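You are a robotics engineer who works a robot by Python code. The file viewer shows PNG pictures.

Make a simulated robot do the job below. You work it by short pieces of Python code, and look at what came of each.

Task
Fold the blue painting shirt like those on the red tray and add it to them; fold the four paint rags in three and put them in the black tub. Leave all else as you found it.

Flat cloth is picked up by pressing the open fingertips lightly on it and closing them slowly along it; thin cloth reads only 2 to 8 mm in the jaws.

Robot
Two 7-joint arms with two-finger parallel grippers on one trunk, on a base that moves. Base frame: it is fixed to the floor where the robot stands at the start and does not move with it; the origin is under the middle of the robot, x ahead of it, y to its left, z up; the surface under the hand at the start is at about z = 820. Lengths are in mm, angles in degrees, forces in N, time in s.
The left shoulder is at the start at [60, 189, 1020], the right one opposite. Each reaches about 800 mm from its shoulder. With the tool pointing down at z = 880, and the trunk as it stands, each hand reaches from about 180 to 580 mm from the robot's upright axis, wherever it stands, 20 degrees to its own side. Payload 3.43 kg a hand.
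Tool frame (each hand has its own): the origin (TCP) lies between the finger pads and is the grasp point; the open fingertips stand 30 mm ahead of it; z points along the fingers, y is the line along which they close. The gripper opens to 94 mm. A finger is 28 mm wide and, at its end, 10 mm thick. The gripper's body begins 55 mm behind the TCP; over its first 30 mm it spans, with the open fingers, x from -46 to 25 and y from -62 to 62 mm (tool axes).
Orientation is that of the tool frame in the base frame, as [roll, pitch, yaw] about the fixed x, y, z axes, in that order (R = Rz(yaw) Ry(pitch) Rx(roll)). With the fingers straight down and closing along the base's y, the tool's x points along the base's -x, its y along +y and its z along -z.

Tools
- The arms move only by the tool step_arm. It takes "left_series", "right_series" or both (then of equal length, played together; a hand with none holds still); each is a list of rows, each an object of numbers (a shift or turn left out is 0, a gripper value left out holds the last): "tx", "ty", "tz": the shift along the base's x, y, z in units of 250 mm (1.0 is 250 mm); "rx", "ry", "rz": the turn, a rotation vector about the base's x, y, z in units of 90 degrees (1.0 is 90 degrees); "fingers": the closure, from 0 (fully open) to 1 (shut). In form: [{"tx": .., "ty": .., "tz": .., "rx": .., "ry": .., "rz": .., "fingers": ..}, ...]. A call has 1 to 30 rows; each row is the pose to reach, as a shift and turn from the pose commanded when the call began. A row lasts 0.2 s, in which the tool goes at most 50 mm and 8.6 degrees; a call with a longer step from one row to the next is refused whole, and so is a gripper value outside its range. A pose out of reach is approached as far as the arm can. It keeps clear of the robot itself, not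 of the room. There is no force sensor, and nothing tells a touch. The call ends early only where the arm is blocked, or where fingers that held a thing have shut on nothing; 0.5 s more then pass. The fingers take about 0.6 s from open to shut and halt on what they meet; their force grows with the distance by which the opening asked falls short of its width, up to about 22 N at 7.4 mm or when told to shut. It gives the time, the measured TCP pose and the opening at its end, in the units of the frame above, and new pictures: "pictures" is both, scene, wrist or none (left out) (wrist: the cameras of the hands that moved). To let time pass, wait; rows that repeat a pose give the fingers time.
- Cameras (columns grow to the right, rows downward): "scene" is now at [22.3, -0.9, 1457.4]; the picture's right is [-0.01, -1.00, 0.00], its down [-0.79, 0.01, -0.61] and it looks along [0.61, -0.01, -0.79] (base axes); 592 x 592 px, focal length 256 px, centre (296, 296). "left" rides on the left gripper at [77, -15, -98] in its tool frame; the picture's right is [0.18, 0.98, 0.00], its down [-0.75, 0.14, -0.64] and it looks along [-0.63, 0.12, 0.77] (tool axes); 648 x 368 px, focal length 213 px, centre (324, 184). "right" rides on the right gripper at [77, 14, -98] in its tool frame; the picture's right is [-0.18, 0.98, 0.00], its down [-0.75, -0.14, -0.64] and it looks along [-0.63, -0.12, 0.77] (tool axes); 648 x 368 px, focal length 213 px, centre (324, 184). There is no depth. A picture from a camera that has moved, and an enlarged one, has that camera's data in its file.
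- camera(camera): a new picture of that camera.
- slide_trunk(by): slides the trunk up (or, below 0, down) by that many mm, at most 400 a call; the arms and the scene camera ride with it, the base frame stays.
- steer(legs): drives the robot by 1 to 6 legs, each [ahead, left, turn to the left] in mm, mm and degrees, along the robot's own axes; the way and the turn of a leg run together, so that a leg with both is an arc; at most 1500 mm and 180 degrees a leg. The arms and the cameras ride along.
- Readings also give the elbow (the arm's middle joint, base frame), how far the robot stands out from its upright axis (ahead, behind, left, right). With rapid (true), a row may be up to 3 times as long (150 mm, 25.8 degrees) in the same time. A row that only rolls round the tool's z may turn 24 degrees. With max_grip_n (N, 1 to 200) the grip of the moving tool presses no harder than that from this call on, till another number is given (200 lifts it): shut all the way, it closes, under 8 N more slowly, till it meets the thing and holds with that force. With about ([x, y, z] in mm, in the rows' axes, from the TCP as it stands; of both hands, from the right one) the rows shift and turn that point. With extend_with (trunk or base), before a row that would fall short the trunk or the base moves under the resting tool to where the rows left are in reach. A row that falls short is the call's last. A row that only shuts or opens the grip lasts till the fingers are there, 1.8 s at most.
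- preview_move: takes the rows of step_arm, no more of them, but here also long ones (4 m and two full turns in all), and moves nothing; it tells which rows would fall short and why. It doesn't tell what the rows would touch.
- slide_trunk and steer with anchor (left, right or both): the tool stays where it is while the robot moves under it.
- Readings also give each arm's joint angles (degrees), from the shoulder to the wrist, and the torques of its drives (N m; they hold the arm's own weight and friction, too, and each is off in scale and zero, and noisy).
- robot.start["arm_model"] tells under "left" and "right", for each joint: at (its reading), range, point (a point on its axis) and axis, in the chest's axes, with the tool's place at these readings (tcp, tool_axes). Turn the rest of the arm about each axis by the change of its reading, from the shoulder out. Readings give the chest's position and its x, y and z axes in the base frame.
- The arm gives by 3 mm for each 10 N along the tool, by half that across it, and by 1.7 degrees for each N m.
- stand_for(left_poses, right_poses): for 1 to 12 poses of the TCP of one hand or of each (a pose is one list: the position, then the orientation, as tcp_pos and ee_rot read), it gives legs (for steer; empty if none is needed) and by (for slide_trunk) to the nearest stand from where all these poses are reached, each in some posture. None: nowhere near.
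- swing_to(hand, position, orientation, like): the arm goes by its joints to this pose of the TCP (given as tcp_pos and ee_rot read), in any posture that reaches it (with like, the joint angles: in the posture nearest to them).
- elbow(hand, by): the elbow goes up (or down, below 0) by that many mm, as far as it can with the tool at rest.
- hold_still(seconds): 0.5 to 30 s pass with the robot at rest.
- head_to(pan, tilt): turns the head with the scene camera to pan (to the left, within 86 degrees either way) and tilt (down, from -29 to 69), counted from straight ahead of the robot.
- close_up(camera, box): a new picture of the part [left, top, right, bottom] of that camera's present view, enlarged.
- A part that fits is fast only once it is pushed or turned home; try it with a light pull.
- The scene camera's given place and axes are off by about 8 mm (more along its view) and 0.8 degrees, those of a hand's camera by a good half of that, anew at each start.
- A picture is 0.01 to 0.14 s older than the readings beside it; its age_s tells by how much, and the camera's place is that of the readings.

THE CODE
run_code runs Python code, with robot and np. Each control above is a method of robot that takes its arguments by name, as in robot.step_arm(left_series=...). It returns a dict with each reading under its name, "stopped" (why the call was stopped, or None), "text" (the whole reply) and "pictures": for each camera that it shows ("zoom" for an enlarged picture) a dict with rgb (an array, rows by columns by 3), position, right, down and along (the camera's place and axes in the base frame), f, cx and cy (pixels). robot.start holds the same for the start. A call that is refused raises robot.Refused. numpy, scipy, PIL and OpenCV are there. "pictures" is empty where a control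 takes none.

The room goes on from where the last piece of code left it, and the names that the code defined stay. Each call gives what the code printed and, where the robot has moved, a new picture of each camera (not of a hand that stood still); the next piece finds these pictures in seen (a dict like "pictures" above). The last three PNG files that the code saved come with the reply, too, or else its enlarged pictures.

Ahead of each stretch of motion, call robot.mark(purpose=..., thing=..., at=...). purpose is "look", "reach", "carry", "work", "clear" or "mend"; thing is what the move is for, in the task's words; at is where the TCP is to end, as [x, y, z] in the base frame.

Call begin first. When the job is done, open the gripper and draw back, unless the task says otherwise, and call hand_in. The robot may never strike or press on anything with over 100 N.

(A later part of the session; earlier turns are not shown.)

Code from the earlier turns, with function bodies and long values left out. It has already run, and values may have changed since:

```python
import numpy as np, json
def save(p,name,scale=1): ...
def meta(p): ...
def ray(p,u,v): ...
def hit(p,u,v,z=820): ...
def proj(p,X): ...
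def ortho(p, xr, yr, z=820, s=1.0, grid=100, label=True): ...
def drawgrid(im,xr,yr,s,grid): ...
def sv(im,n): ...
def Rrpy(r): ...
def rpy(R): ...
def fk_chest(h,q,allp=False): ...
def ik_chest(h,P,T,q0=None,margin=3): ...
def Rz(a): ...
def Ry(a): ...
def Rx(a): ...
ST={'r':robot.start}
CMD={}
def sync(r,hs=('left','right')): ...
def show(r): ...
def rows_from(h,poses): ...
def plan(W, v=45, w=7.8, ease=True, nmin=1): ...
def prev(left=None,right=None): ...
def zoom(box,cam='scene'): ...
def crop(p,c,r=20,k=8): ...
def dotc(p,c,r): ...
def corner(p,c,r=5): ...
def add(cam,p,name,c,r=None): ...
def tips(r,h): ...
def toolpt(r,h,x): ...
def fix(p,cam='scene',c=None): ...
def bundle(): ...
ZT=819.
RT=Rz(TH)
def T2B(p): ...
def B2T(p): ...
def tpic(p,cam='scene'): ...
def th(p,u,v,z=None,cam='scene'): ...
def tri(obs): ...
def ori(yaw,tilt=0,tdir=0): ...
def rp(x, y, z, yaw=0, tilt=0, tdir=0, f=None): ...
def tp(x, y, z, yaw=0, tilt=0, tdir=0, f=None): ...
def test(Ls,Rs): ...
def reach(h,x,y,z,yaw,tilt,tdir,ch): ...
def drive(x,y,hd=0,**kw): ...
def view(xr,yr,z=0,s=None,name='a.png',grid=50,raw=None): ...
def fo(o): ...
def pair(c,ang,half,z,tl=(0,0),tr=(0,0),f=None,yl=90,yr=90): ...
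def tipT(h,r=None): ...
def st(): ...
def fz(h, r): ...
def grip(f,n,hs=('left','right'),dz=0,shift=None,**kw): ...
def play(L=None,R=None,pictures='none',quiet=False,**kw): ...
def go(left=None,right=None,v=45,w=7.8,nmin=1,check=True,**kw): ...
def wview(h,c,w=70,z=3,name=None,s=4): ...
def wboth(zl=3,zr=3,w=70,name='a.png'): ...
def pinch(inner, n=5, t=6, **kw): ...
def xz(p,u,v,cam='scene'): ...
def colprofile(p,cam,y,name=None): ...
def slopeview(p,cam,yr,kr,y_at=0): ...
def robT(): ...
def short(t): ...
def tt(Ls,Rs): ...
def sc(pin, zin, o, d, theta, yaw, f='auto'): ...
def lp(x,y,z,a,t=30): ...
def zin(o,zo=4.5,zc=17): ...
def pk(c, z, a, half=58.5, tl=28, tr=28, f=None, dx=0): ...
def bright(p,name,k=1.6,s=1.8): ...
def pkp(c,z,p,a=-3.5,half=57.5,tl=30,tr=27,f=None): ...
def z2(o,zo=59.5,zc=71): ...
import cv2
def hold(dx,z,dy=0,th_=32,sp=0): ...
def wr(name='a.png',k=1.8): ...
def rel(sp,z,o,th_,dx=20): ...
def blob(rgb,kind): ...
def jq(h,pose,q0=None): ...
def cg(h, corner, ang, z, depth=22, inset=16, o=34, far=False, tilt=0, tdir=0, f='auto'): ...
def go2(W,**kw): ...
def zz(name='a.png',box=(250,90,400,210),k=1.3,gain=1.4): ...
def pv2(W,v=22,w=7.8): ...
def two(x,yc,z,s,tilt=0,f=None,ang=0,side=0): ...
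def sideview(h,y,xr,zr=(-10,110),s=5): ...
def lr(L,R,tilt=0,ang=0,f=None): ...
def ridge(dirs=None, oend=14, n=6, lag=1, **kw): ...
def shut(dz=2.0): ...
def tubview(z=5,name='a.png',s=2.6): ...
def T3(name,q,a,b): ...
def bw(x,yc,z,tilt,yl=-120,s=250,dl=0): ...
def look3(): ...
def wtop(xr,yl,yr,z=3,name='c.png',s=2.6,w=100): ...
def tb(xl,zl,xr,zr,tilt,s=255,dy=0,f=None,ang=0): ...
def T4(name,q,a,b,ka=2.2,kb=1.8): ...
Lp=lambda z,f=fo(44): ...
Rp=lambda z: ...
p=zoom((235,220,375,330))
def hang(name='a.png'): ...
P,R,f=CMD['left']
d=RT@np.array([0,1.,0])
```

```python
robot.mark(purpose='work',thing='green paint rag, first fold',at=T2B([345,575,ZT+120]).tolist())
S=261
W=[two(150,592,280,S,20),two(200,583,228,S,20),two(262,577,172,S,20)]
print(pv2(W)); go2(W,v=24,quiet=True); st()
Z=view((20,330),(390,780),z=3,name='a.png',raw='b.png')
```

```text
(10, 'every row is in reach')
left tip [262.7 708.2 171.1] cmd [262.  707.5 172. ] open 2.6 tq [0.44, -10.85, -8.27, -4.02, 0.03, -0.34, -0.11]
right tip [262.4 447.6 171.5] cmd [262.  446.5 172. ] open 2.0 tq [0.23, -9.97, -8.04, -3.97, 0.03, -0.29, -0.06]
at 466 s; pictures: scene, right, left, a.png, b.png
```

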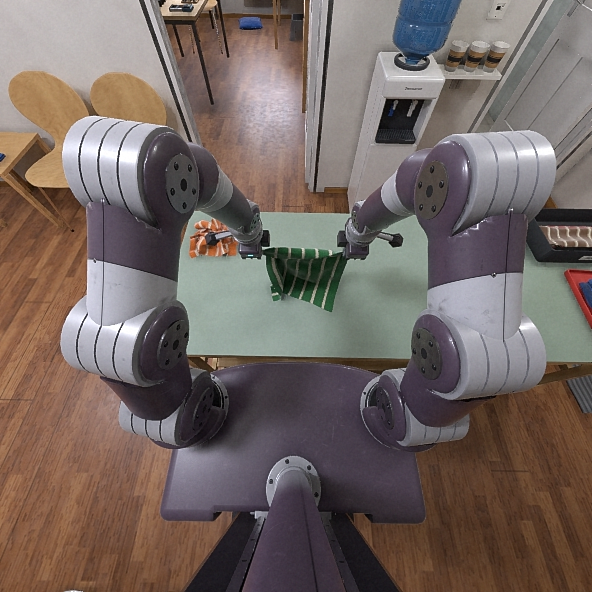

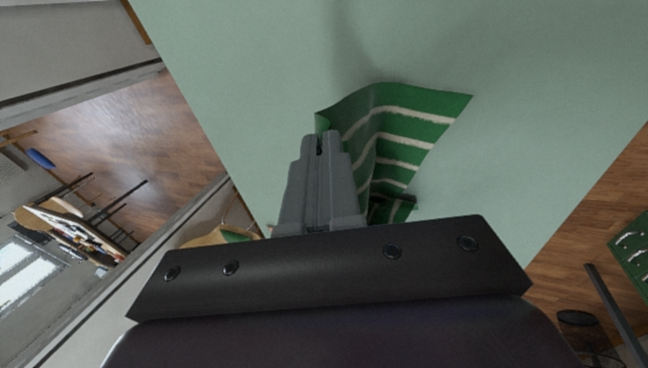

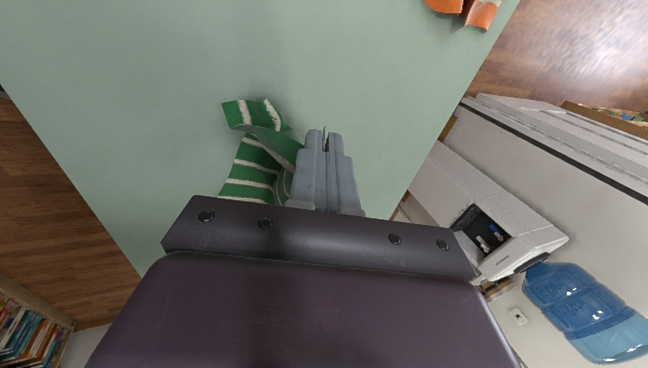

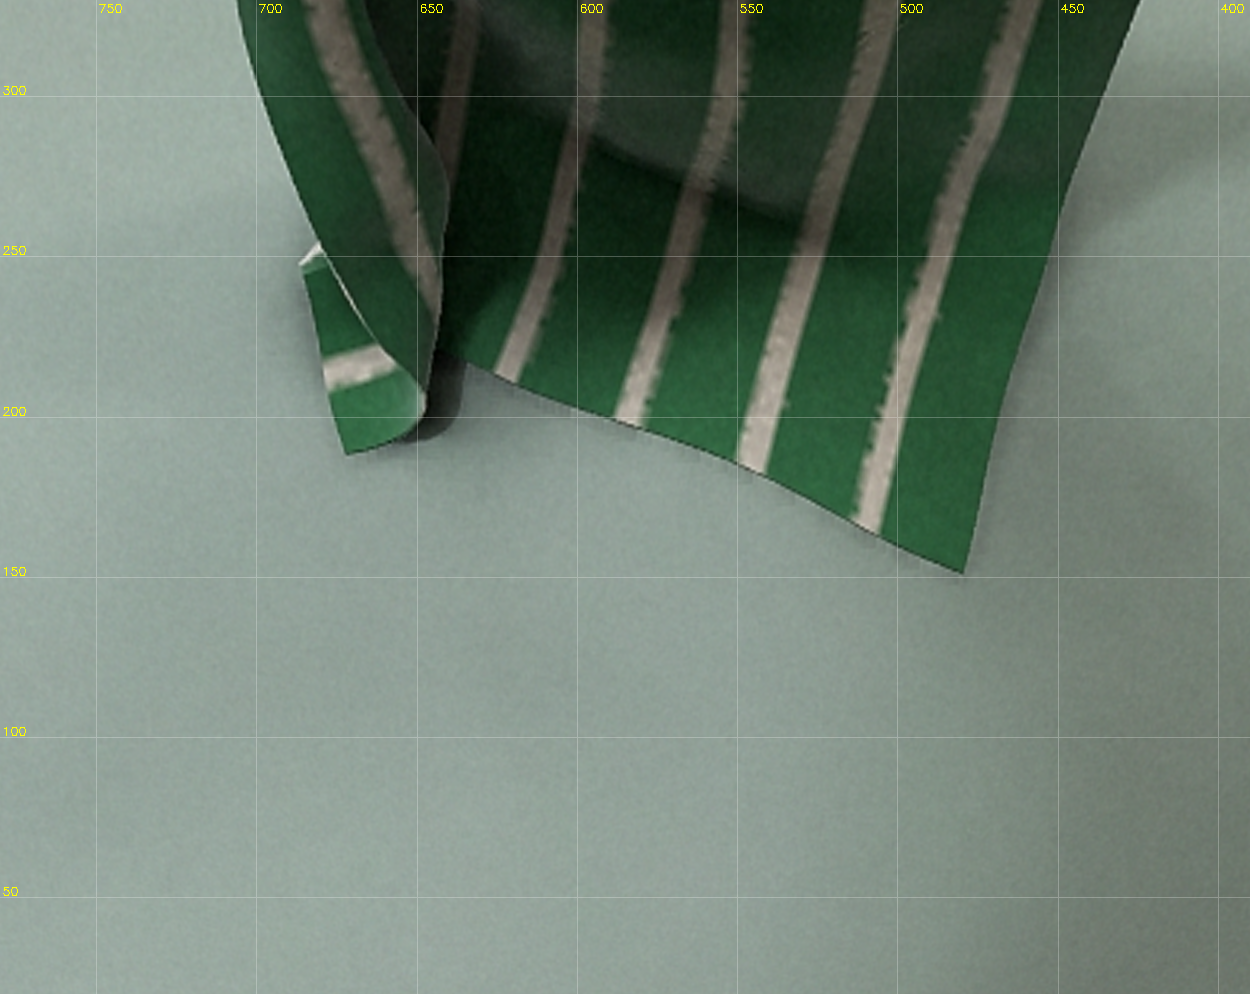

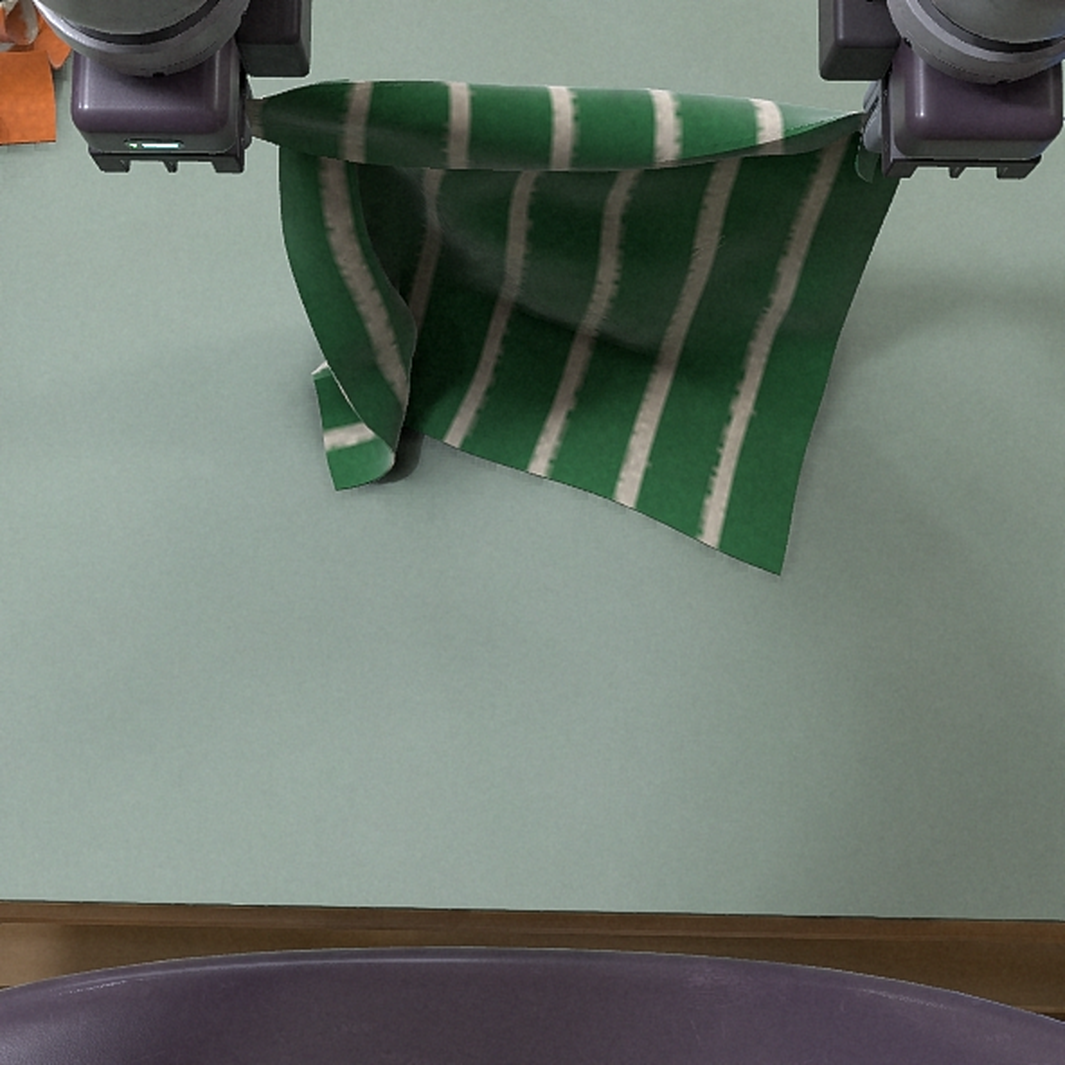

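```python
robot.mark(purpose='mend',thing='green paint rag, left corner',at=T2B([70,590,ZT+42]).tolist())
W=[two(320,585,262,S,24),two(385,590,290,S,28),two(370,590,266,S,28),two(310,590,236,S,24),two(235,590,178,S,16)]
print(pv2(W)); go2(W,v=26,quiet=True); st()
Z=view((150,520),(390,790),z=3,name=None,raw='b.png')
```

```text
(18, 'every row is in reach')
left tip [235.5 720.4 177.6] cmd [235.  720.5 178. ] open 2.6 tq [0.28, -10.73, -7.71, -3.81, 0.06, -0.35, -0.12]
right tip [235.2 460.  177.7] cmd [235.  459.5 178. ] open 2.0 tq [0.3, -9.93, -7.54, -3.73, -0.01, -0.28, -0.05]
at 470 s; pictures: scene, right, left, b.png
```

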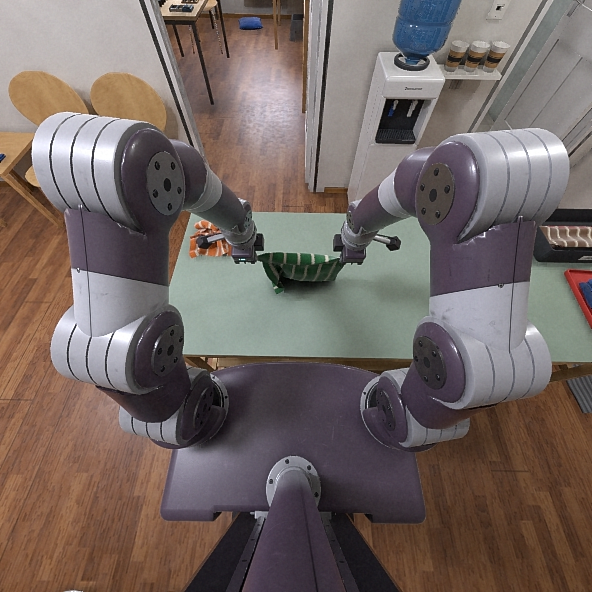

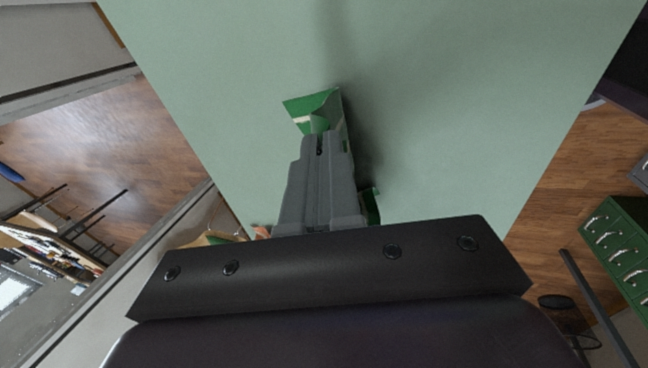

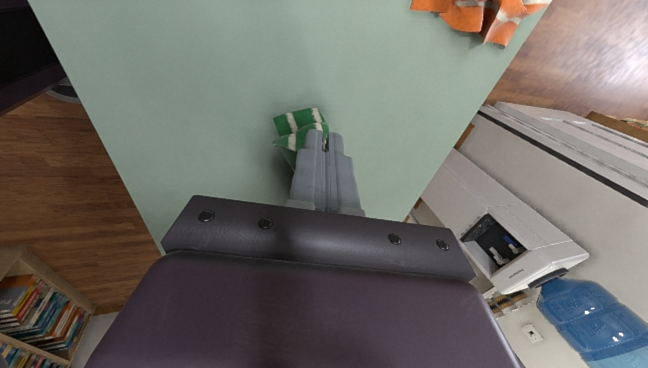

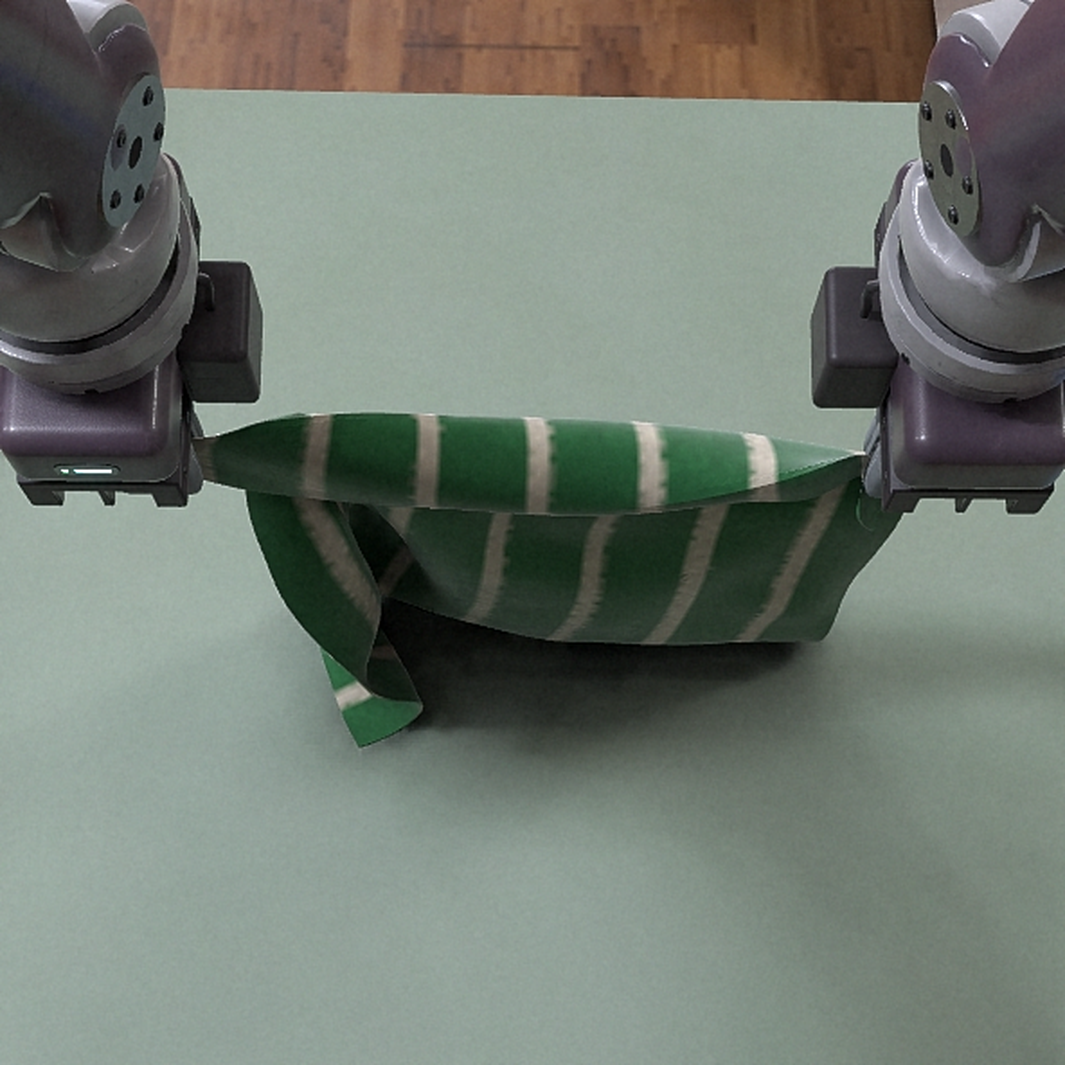

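```python
W=[two(165,575,135,S,10),two(105,555,85,S,3),two(72,545,50,S,0)]
print(pv2(W)); go2(W,v=24,quiet=True); st()
Z=view((20,400),(370,760),z=3,name='a.png',raw='b.png')
```

```text
(11, 'every row is in reach')
left tip [ 72.7 675.9  50.2] cmd [ 72.  675.5  50. ] open 2.6 tq [0.74, -9.72, -6.19, -0.47, 0.13, -0.07, -0.13]
right tip [ 72.7 414.1  49.5] cmd [ 72.  414.5  50. ] open 2.0 tq [0.14, -8.67, -5.96, -0.55, 0.12, 0.17, -0.05]
at 472 s; pictures: scene, right, left, a.png, b.png
```

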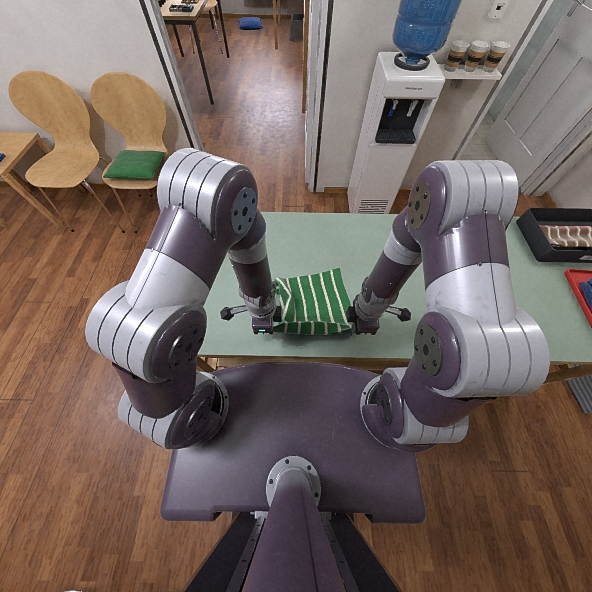

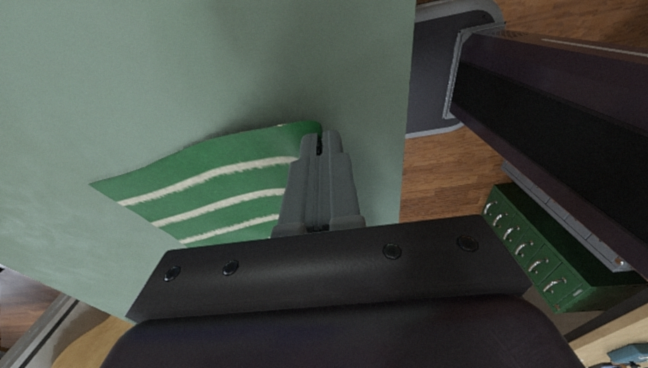

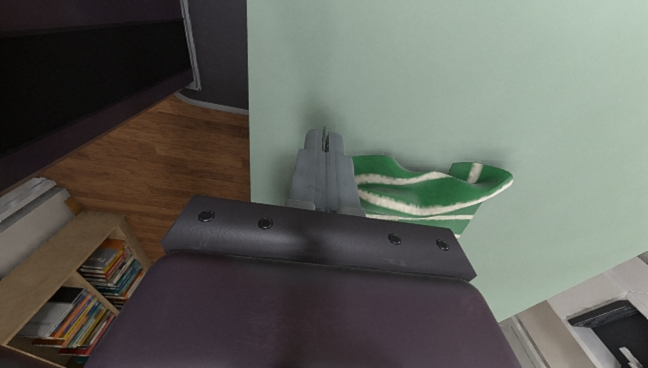

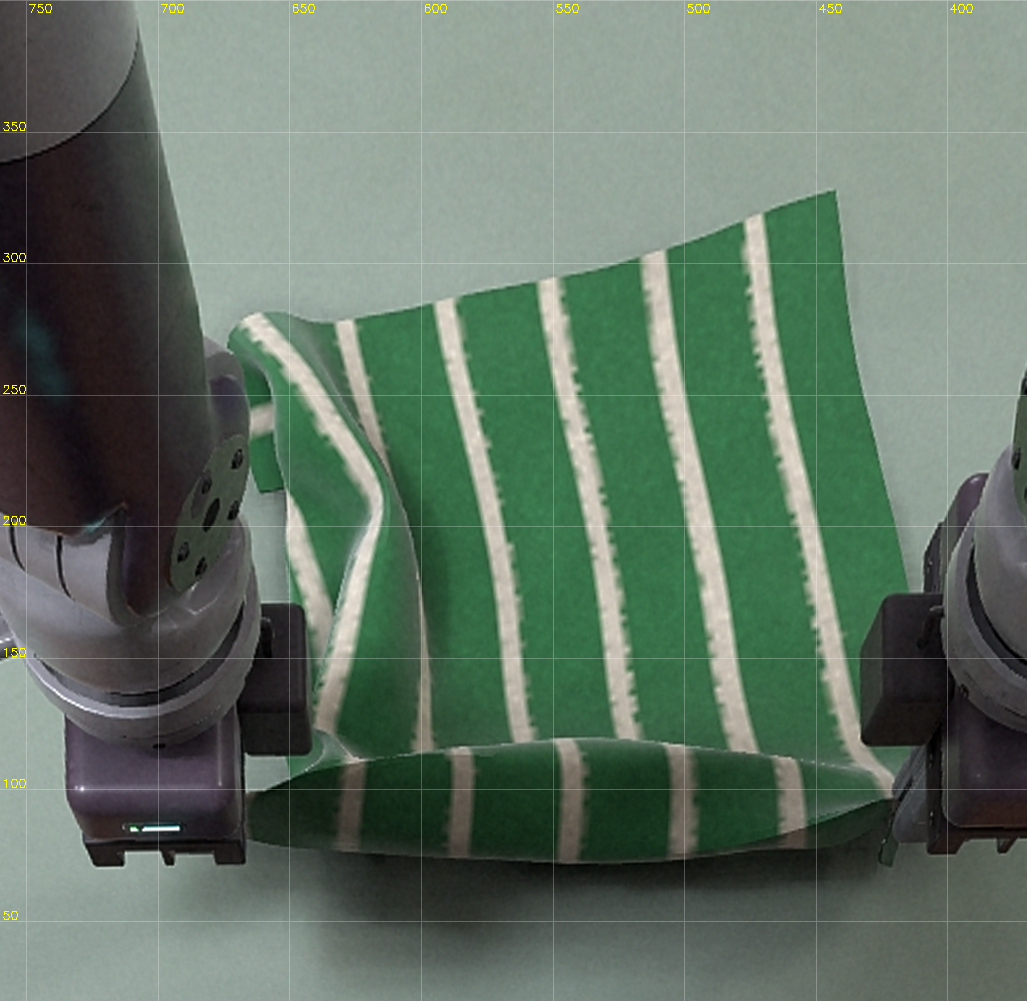

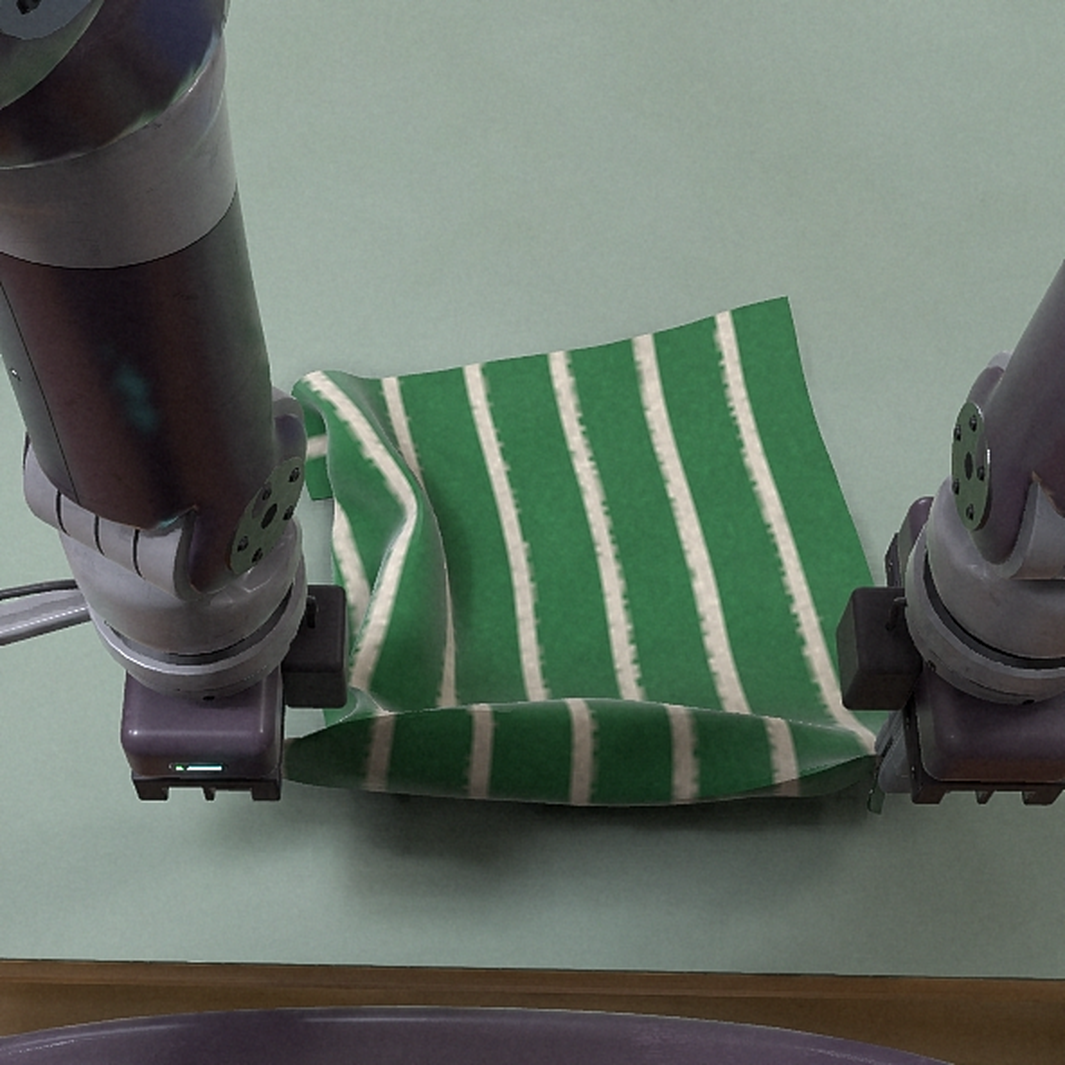

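```python
go2([two(56,545,16,S-2,0)],v=20,quiet=True)
go(left=[tp(56,674.5,16,-90,0,0,fo(30)),tp(56,690,62,-90,0,0,fo(44))],v=20,quiet=True); st()
Z=view((10,330),(520,760),z=3,name='a.png',raw='c.png'); qZ=tpic(Z)
pl=zoom((250,70,510,230),'left'); save(pl,'b.png',2.2); qL=tpic(pl,'left')
```

```text
left tip [ 55.6 690.3  62.1] cmd [ 56. 690.  62.] open 43.6 tq [0.61, -8.49, -5.85, -1.06, 0.02, 0.0, -0.12]
right tip [ 56.4 415.5  15.7] cmd [ 56.  415.5  16. ] open 2.0 tq [0.19, -9.06, -5.11, 0.13, 0.13, 0.05, -0.09]
at 475 s; pictures: scene, right, left, a.png, c.png, b.png
```

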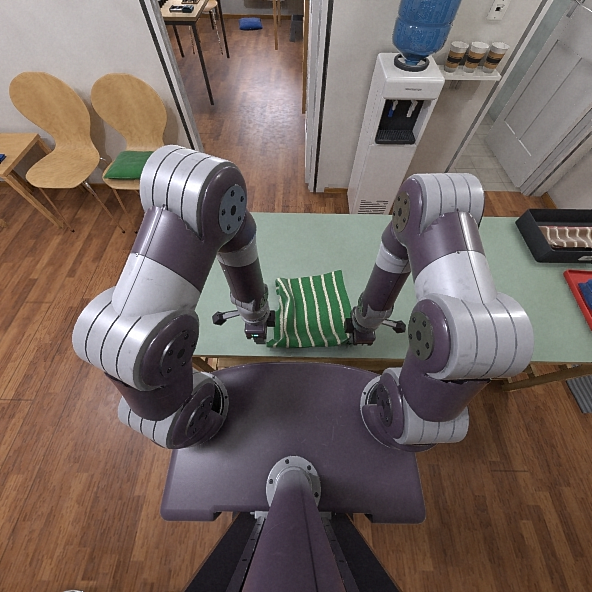

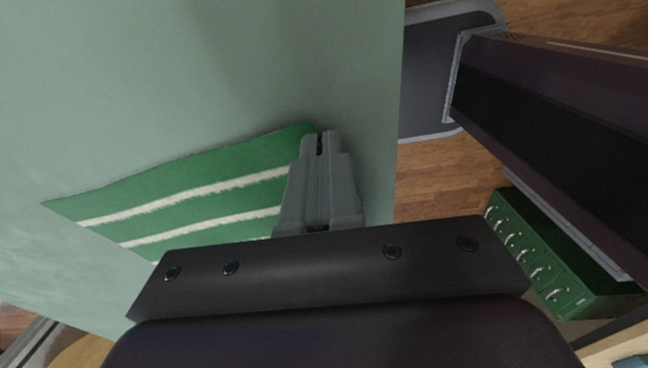

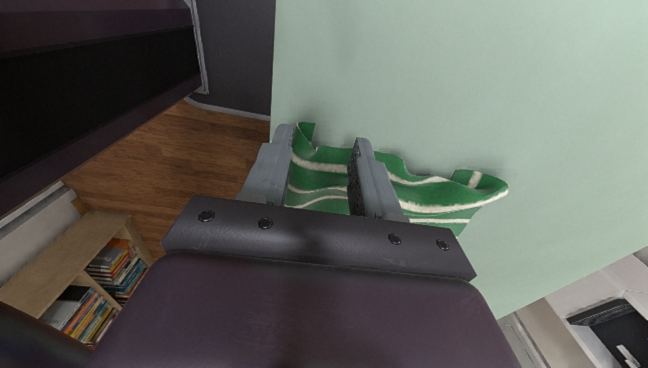

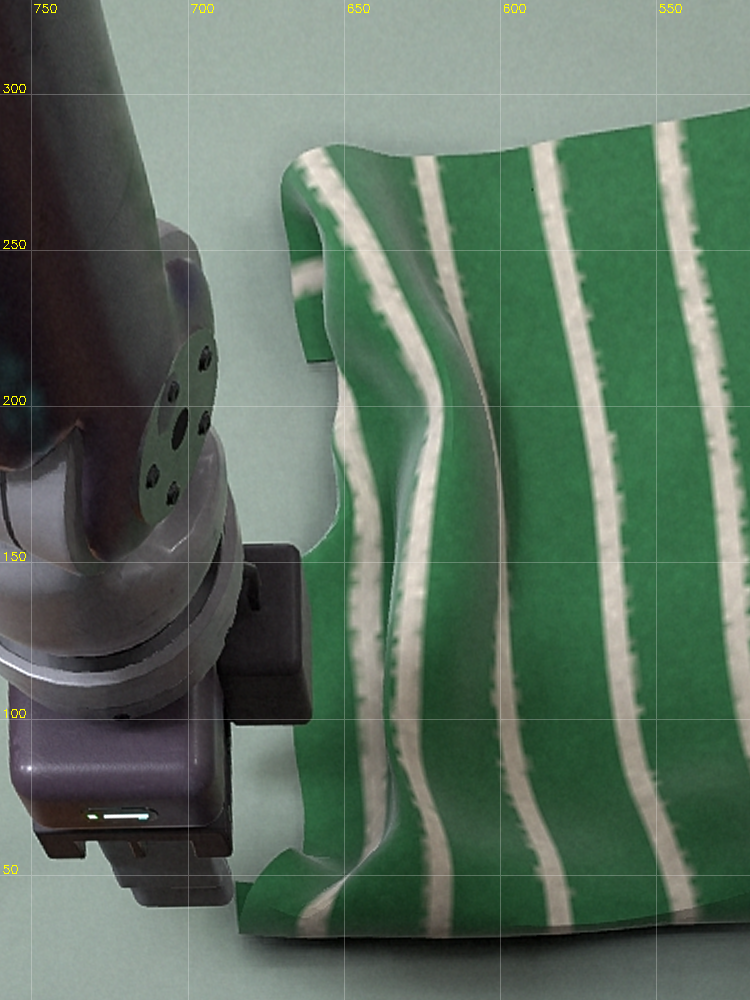

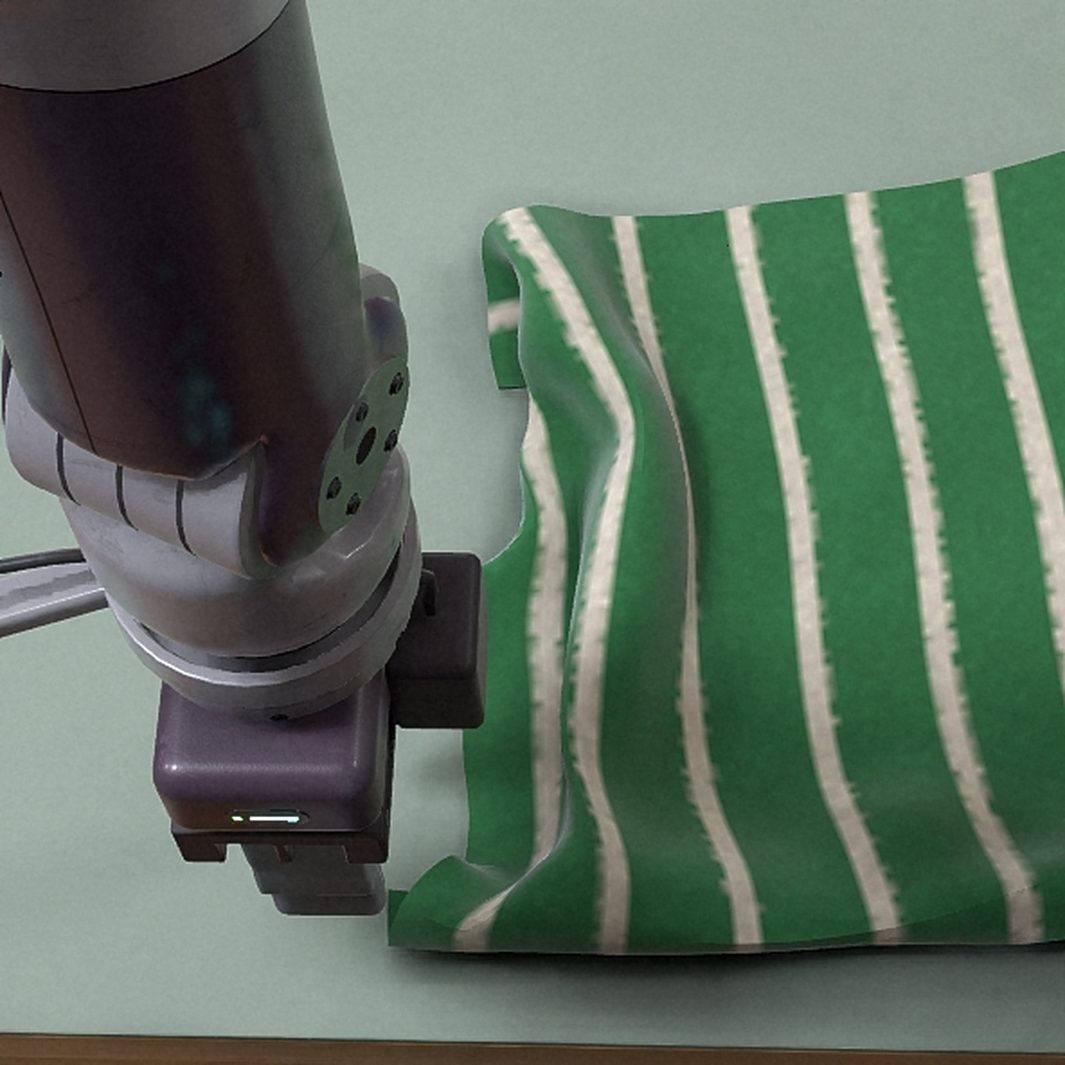

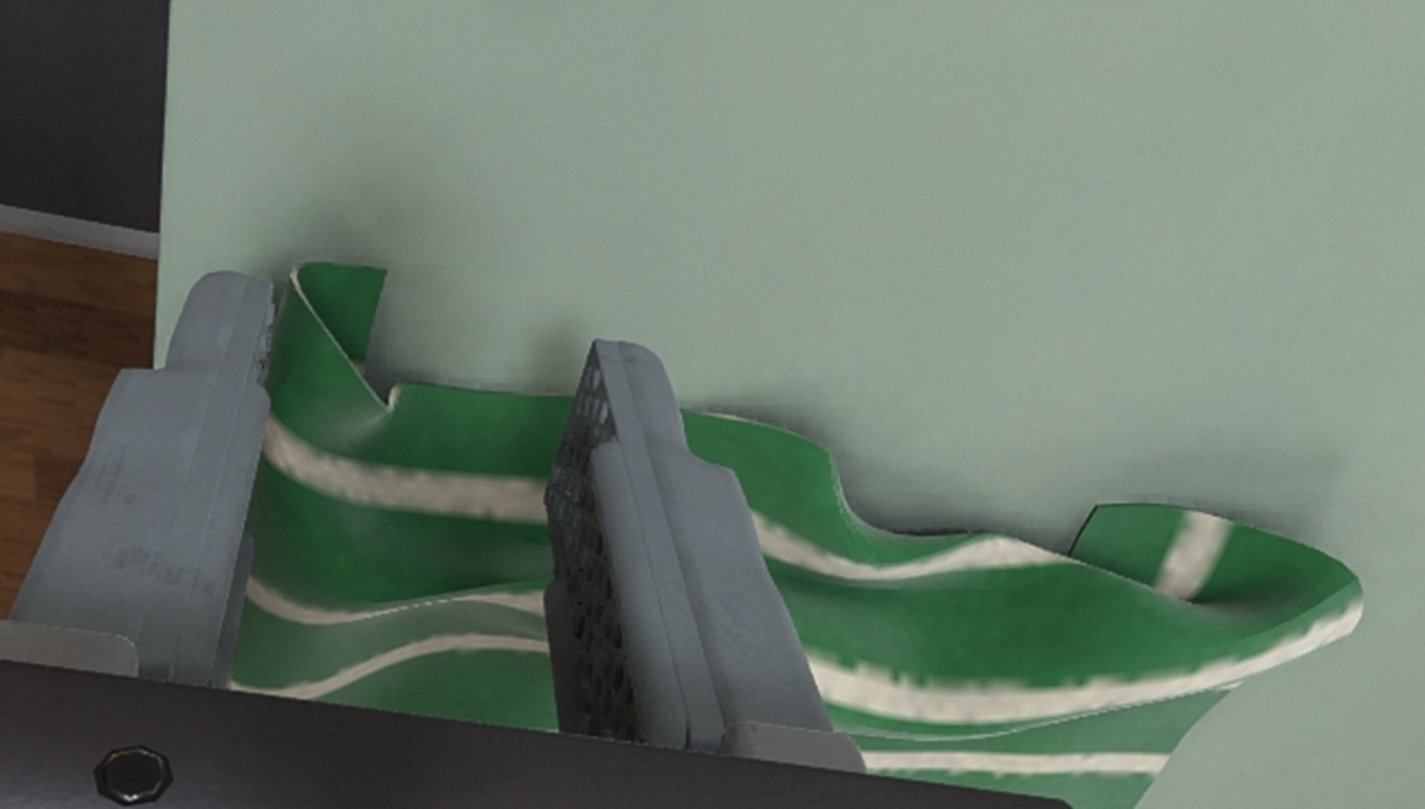

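```python
go(left=[tp(90,664,32,-90,0,0),tp(97,656,12,-90,0,0),tp(97,655,2.0,-90,0,0)],v=25,quiet=True); st()
go(left=[tp(127,688,2.0,-90,0,0)],v=12,quiet=True); st()
Z=view((10,330),(520,760),z=3,name='a.png',raw=None); qZ=tpic(Z)
pl=zoom((170,60,470,230),'left'); save(pl,'b.png',2.2); qL=tpic(pl,'left')
sv(wview('left',(95,680),75,z=2,s=5),'c.png')
```

```text
left tip [ 97.3 655.3   4. ] cmd [ 97. 655.   2.] open 43.6 tq [0.71, -9.49, -4.96, -0.09, -0.07, 0.04, -0.13]
right tip [ 56.  415.4  15.8] cmd [ 56.  415.5  16. ] open 2.0 tq [0.25, -8.16, -5.51, -0.39, 0.04, 0.12, -0.02]
left tip [126.4 686.8   3.9] cmd [127. 688.   2.] open 43.6 tq [1.12, -10.02, -5.72, -1.06, 0.01, -0.32, -0.08]
right tip [ 56.1 415.2  15.8] cmd [ 56.  415.5  16. ] open 2.0 tq [0.22, -8.96, -5.18, 0.02, 0.17, 0.13, -0.08]
at 478 s; pictures: scene, left, a.png, b.png, c.png
```

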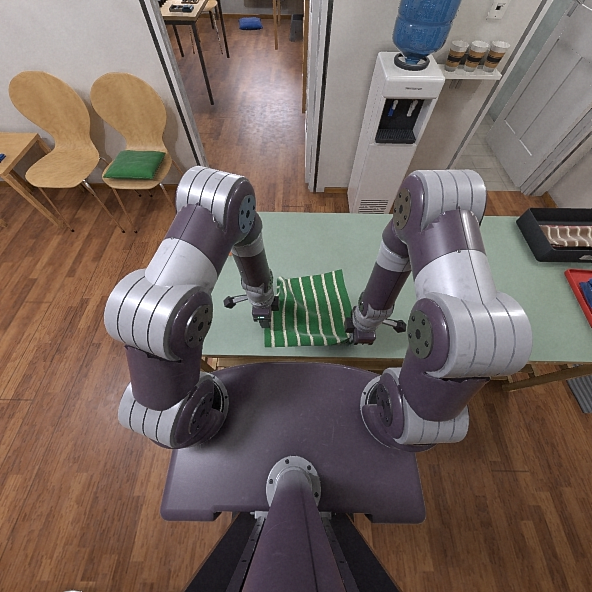

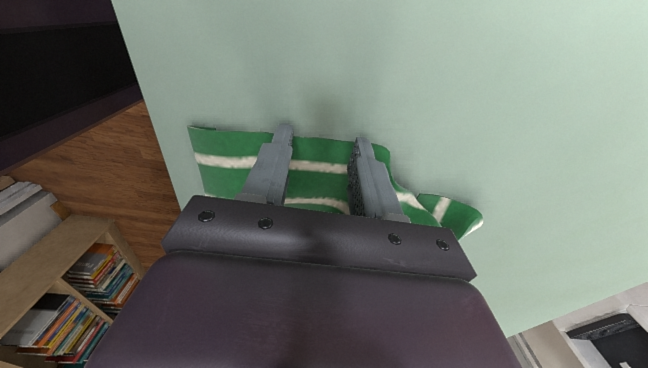

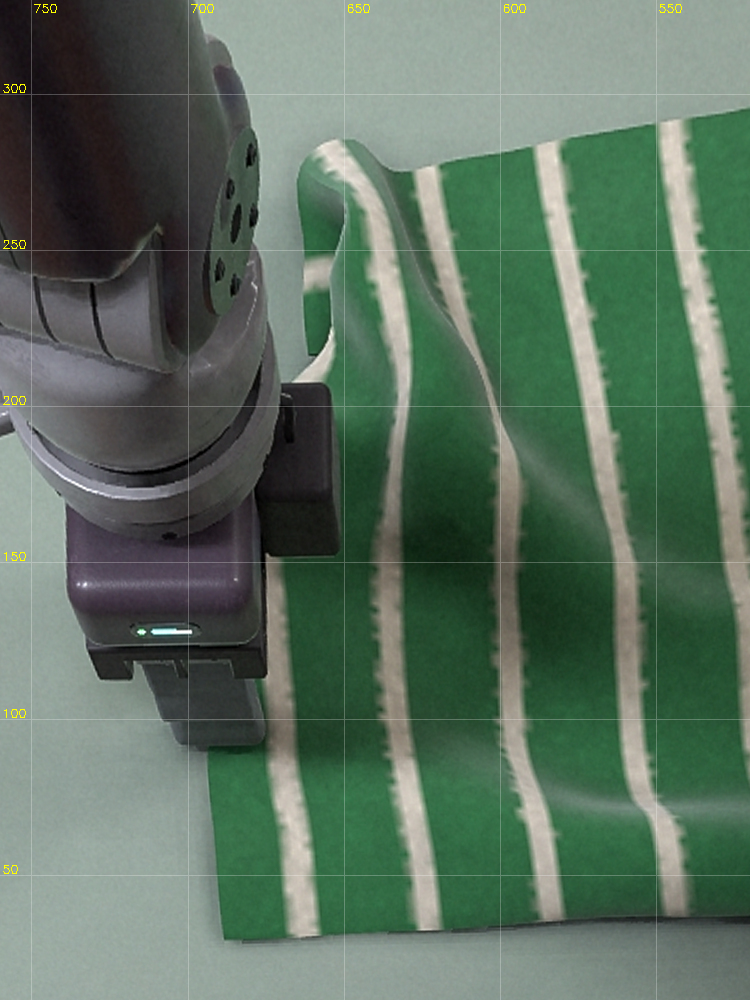

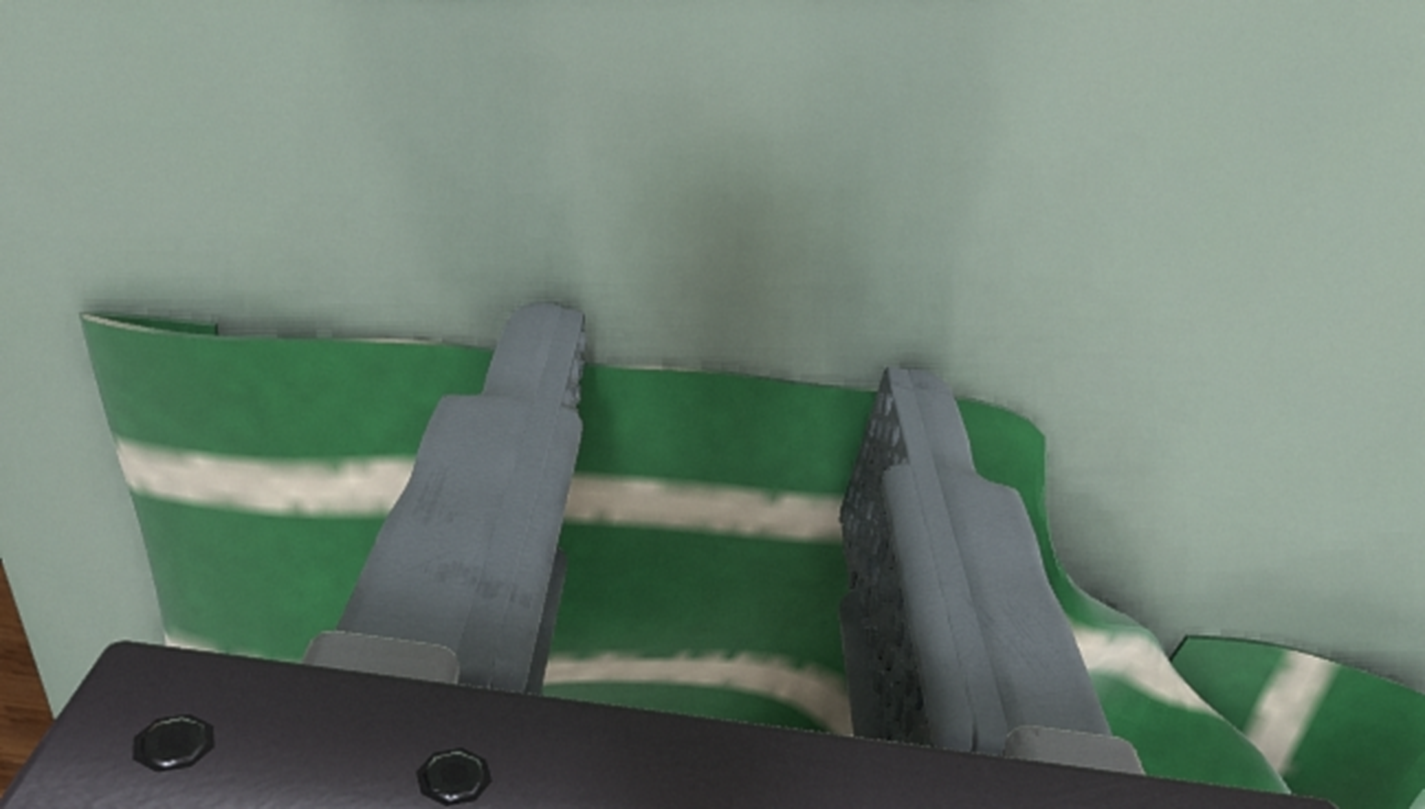

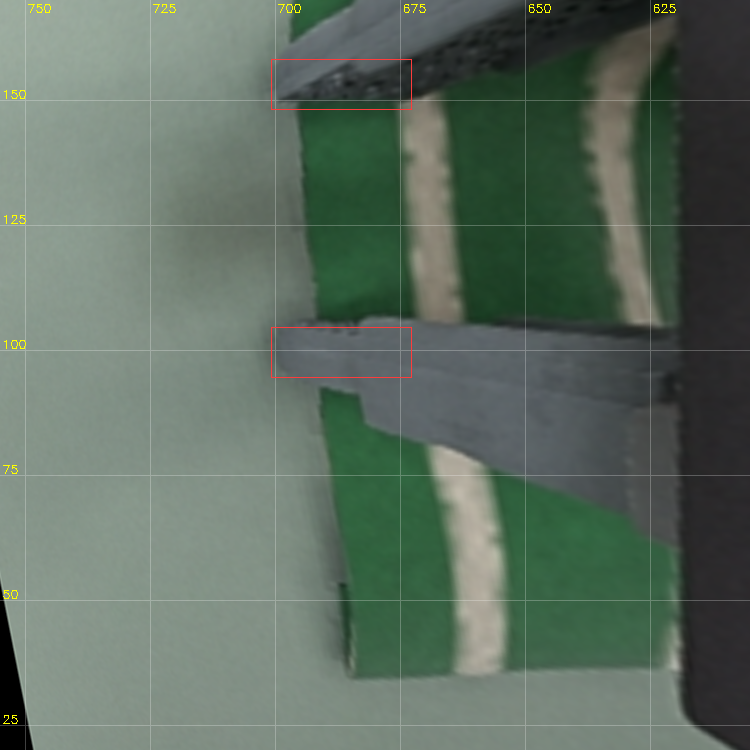

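```python
robot.mark(purpose='reach',thing='green paint rag, left corner',at=T2B([41,671,ZT+31]).tolist())
g=lambda z: cg('left',(33,687),-1,z,27,16,39,False,2.2,0)
go(left=[tp(124,687,16,-90,0,0),g(17),g(8)],v=25,quiet=True)
go(left=[g(0.8)],v=5,quiet=True); st(); print(ST['r']['left_joint angles'])
save(zoom((250,80,400,200),'left'),'a.png',1.5)
grip(fo(13),5,hs=('left',),quiet=True); st()
save(zoom((250,80,400,200),'left'),'b.png',1.5)
```

```text
left tip [ 41.1 670.5   4.5] cmd [ 40.2 670.9   0.8] open 39.6 tq [0.15, -3.6, -3.24, 0.58, 0.12, 0.03, -0.09]
right tip [ 56.3 415.3  15.6] cmd [ 56.  415.5  16. ] open 2.0 tq [0.35, -8.76, -5.22, 0.12, 0.02, 0.19, 0.02]
[-30.0, -0.1, 74.8, 100.2, -18.7, 3.3, -42.1]
SHORT/STOPPED time_s: 483.4
left_tcp_pos: [490.9, 596.2, 853.8]
left_ee_rot: [178.1, 0.1, 79.3]
left_opening: 13.2
left_joint angles: [-29.9, 1.3, 73.0, 101.4, -18.1, 2.7, -43.0]
left_joint torques: [0.25, -7.42, -6.14, -1.63, -0.04, -0.17, -0.02]
left_elbow: [440.9, 634.0, 1326.0]
right_tcp_pos: [464.3, 342.1, 865.1]
right_ee_rot: [179.9, 0.0, -99.7]
right_opening: 2.0
right_joint angles: [-3.2, 21.4, 42.9, 122.9, 0.3, -7.1, -87.2]
right_joint torques: [0.25, -8.65, -5.16, -0.08, 0.0, 0.07, 0.0]
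right_elbow: [462.9, 341.9, 1342.9]
left joints allow a turn about the tool's z of: [250.0, -60.0]
trunk travel left (down, up): [-730.0, 260.0]
robot x, y, heading: [220.7, 566.8, -10.1]
stands out: [350.0, 260.0, 280.0, 280.0]
chest position: [222.8, 563.2, 1157.3]
chest axes: [[0.9852, -0.1711, -0.0007], [0.1711, 0.9853, 0.0003], [0.0006, -0.0004, 1.0]]
head pan, tilt: [-0.1, 60.0]
stopped in row 5 (left hand): the held thing left the tool; the commanded pose is now the measured one
Traceback (most recent call last):
  File "code179", line 6, in <module>
    grip(fo(13),5,hs=('left',),quiet=True); st()
    ~~~~^^^^^^^^^^^^^^^^^^^^^^^^^^^^^^^^^^
  File "code19", line 7, in grip
    return play(D.get('left'),D.get('right'),**kw)
  File "code24", line 20, in play
    print('SHORT/STOPPED',r['text']); sync(r,[h for h,S in (('left',L),('right',R)) if S is not None]); raise RuntimeError('short')
                                                                                                        ^^^^^^^^^^^^^^^^^^^^^^^^^^^
RuntimeError: short
at 483 s; pictures: scene, left, a.png
```

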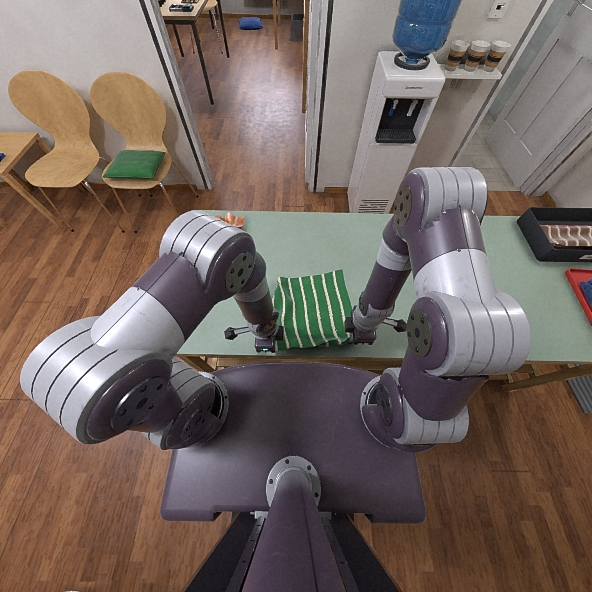

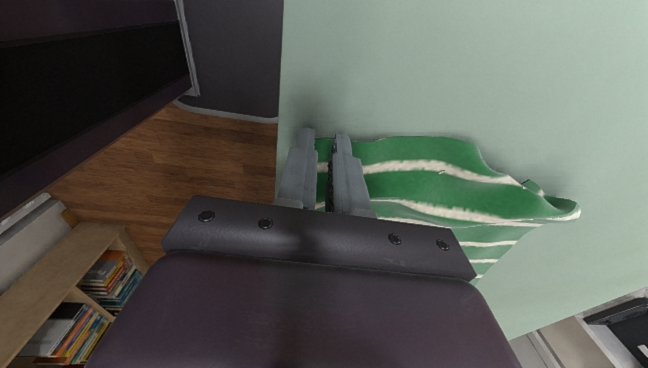

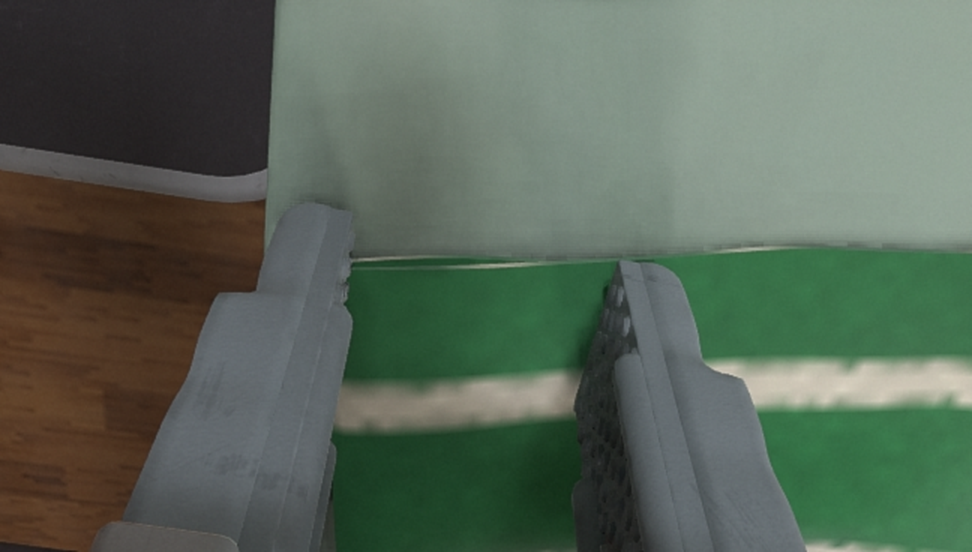

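```python
st(); save(zoom((270,100,380,190),'left'),'b.png',2)
Z=view((0,200),(600,760),z=3,name='a.png')
```

```text
left tip [ 40.4 670.4   4.8] cmd [ 40.4 670.4   4.8] open 13.2 tq [0.25, -7.42, -6.14, -1.63, -0.04, -0.17, -0.02]
right tip [ 56.  415.5  16.1] cmd [ 56.  415.5  16. ] open 2.0 tq [0.25, -8.65, -5.16, -0.08, 0.0, 0.07, 0.0]
at 483 s; pictures: b.png, a.png
```

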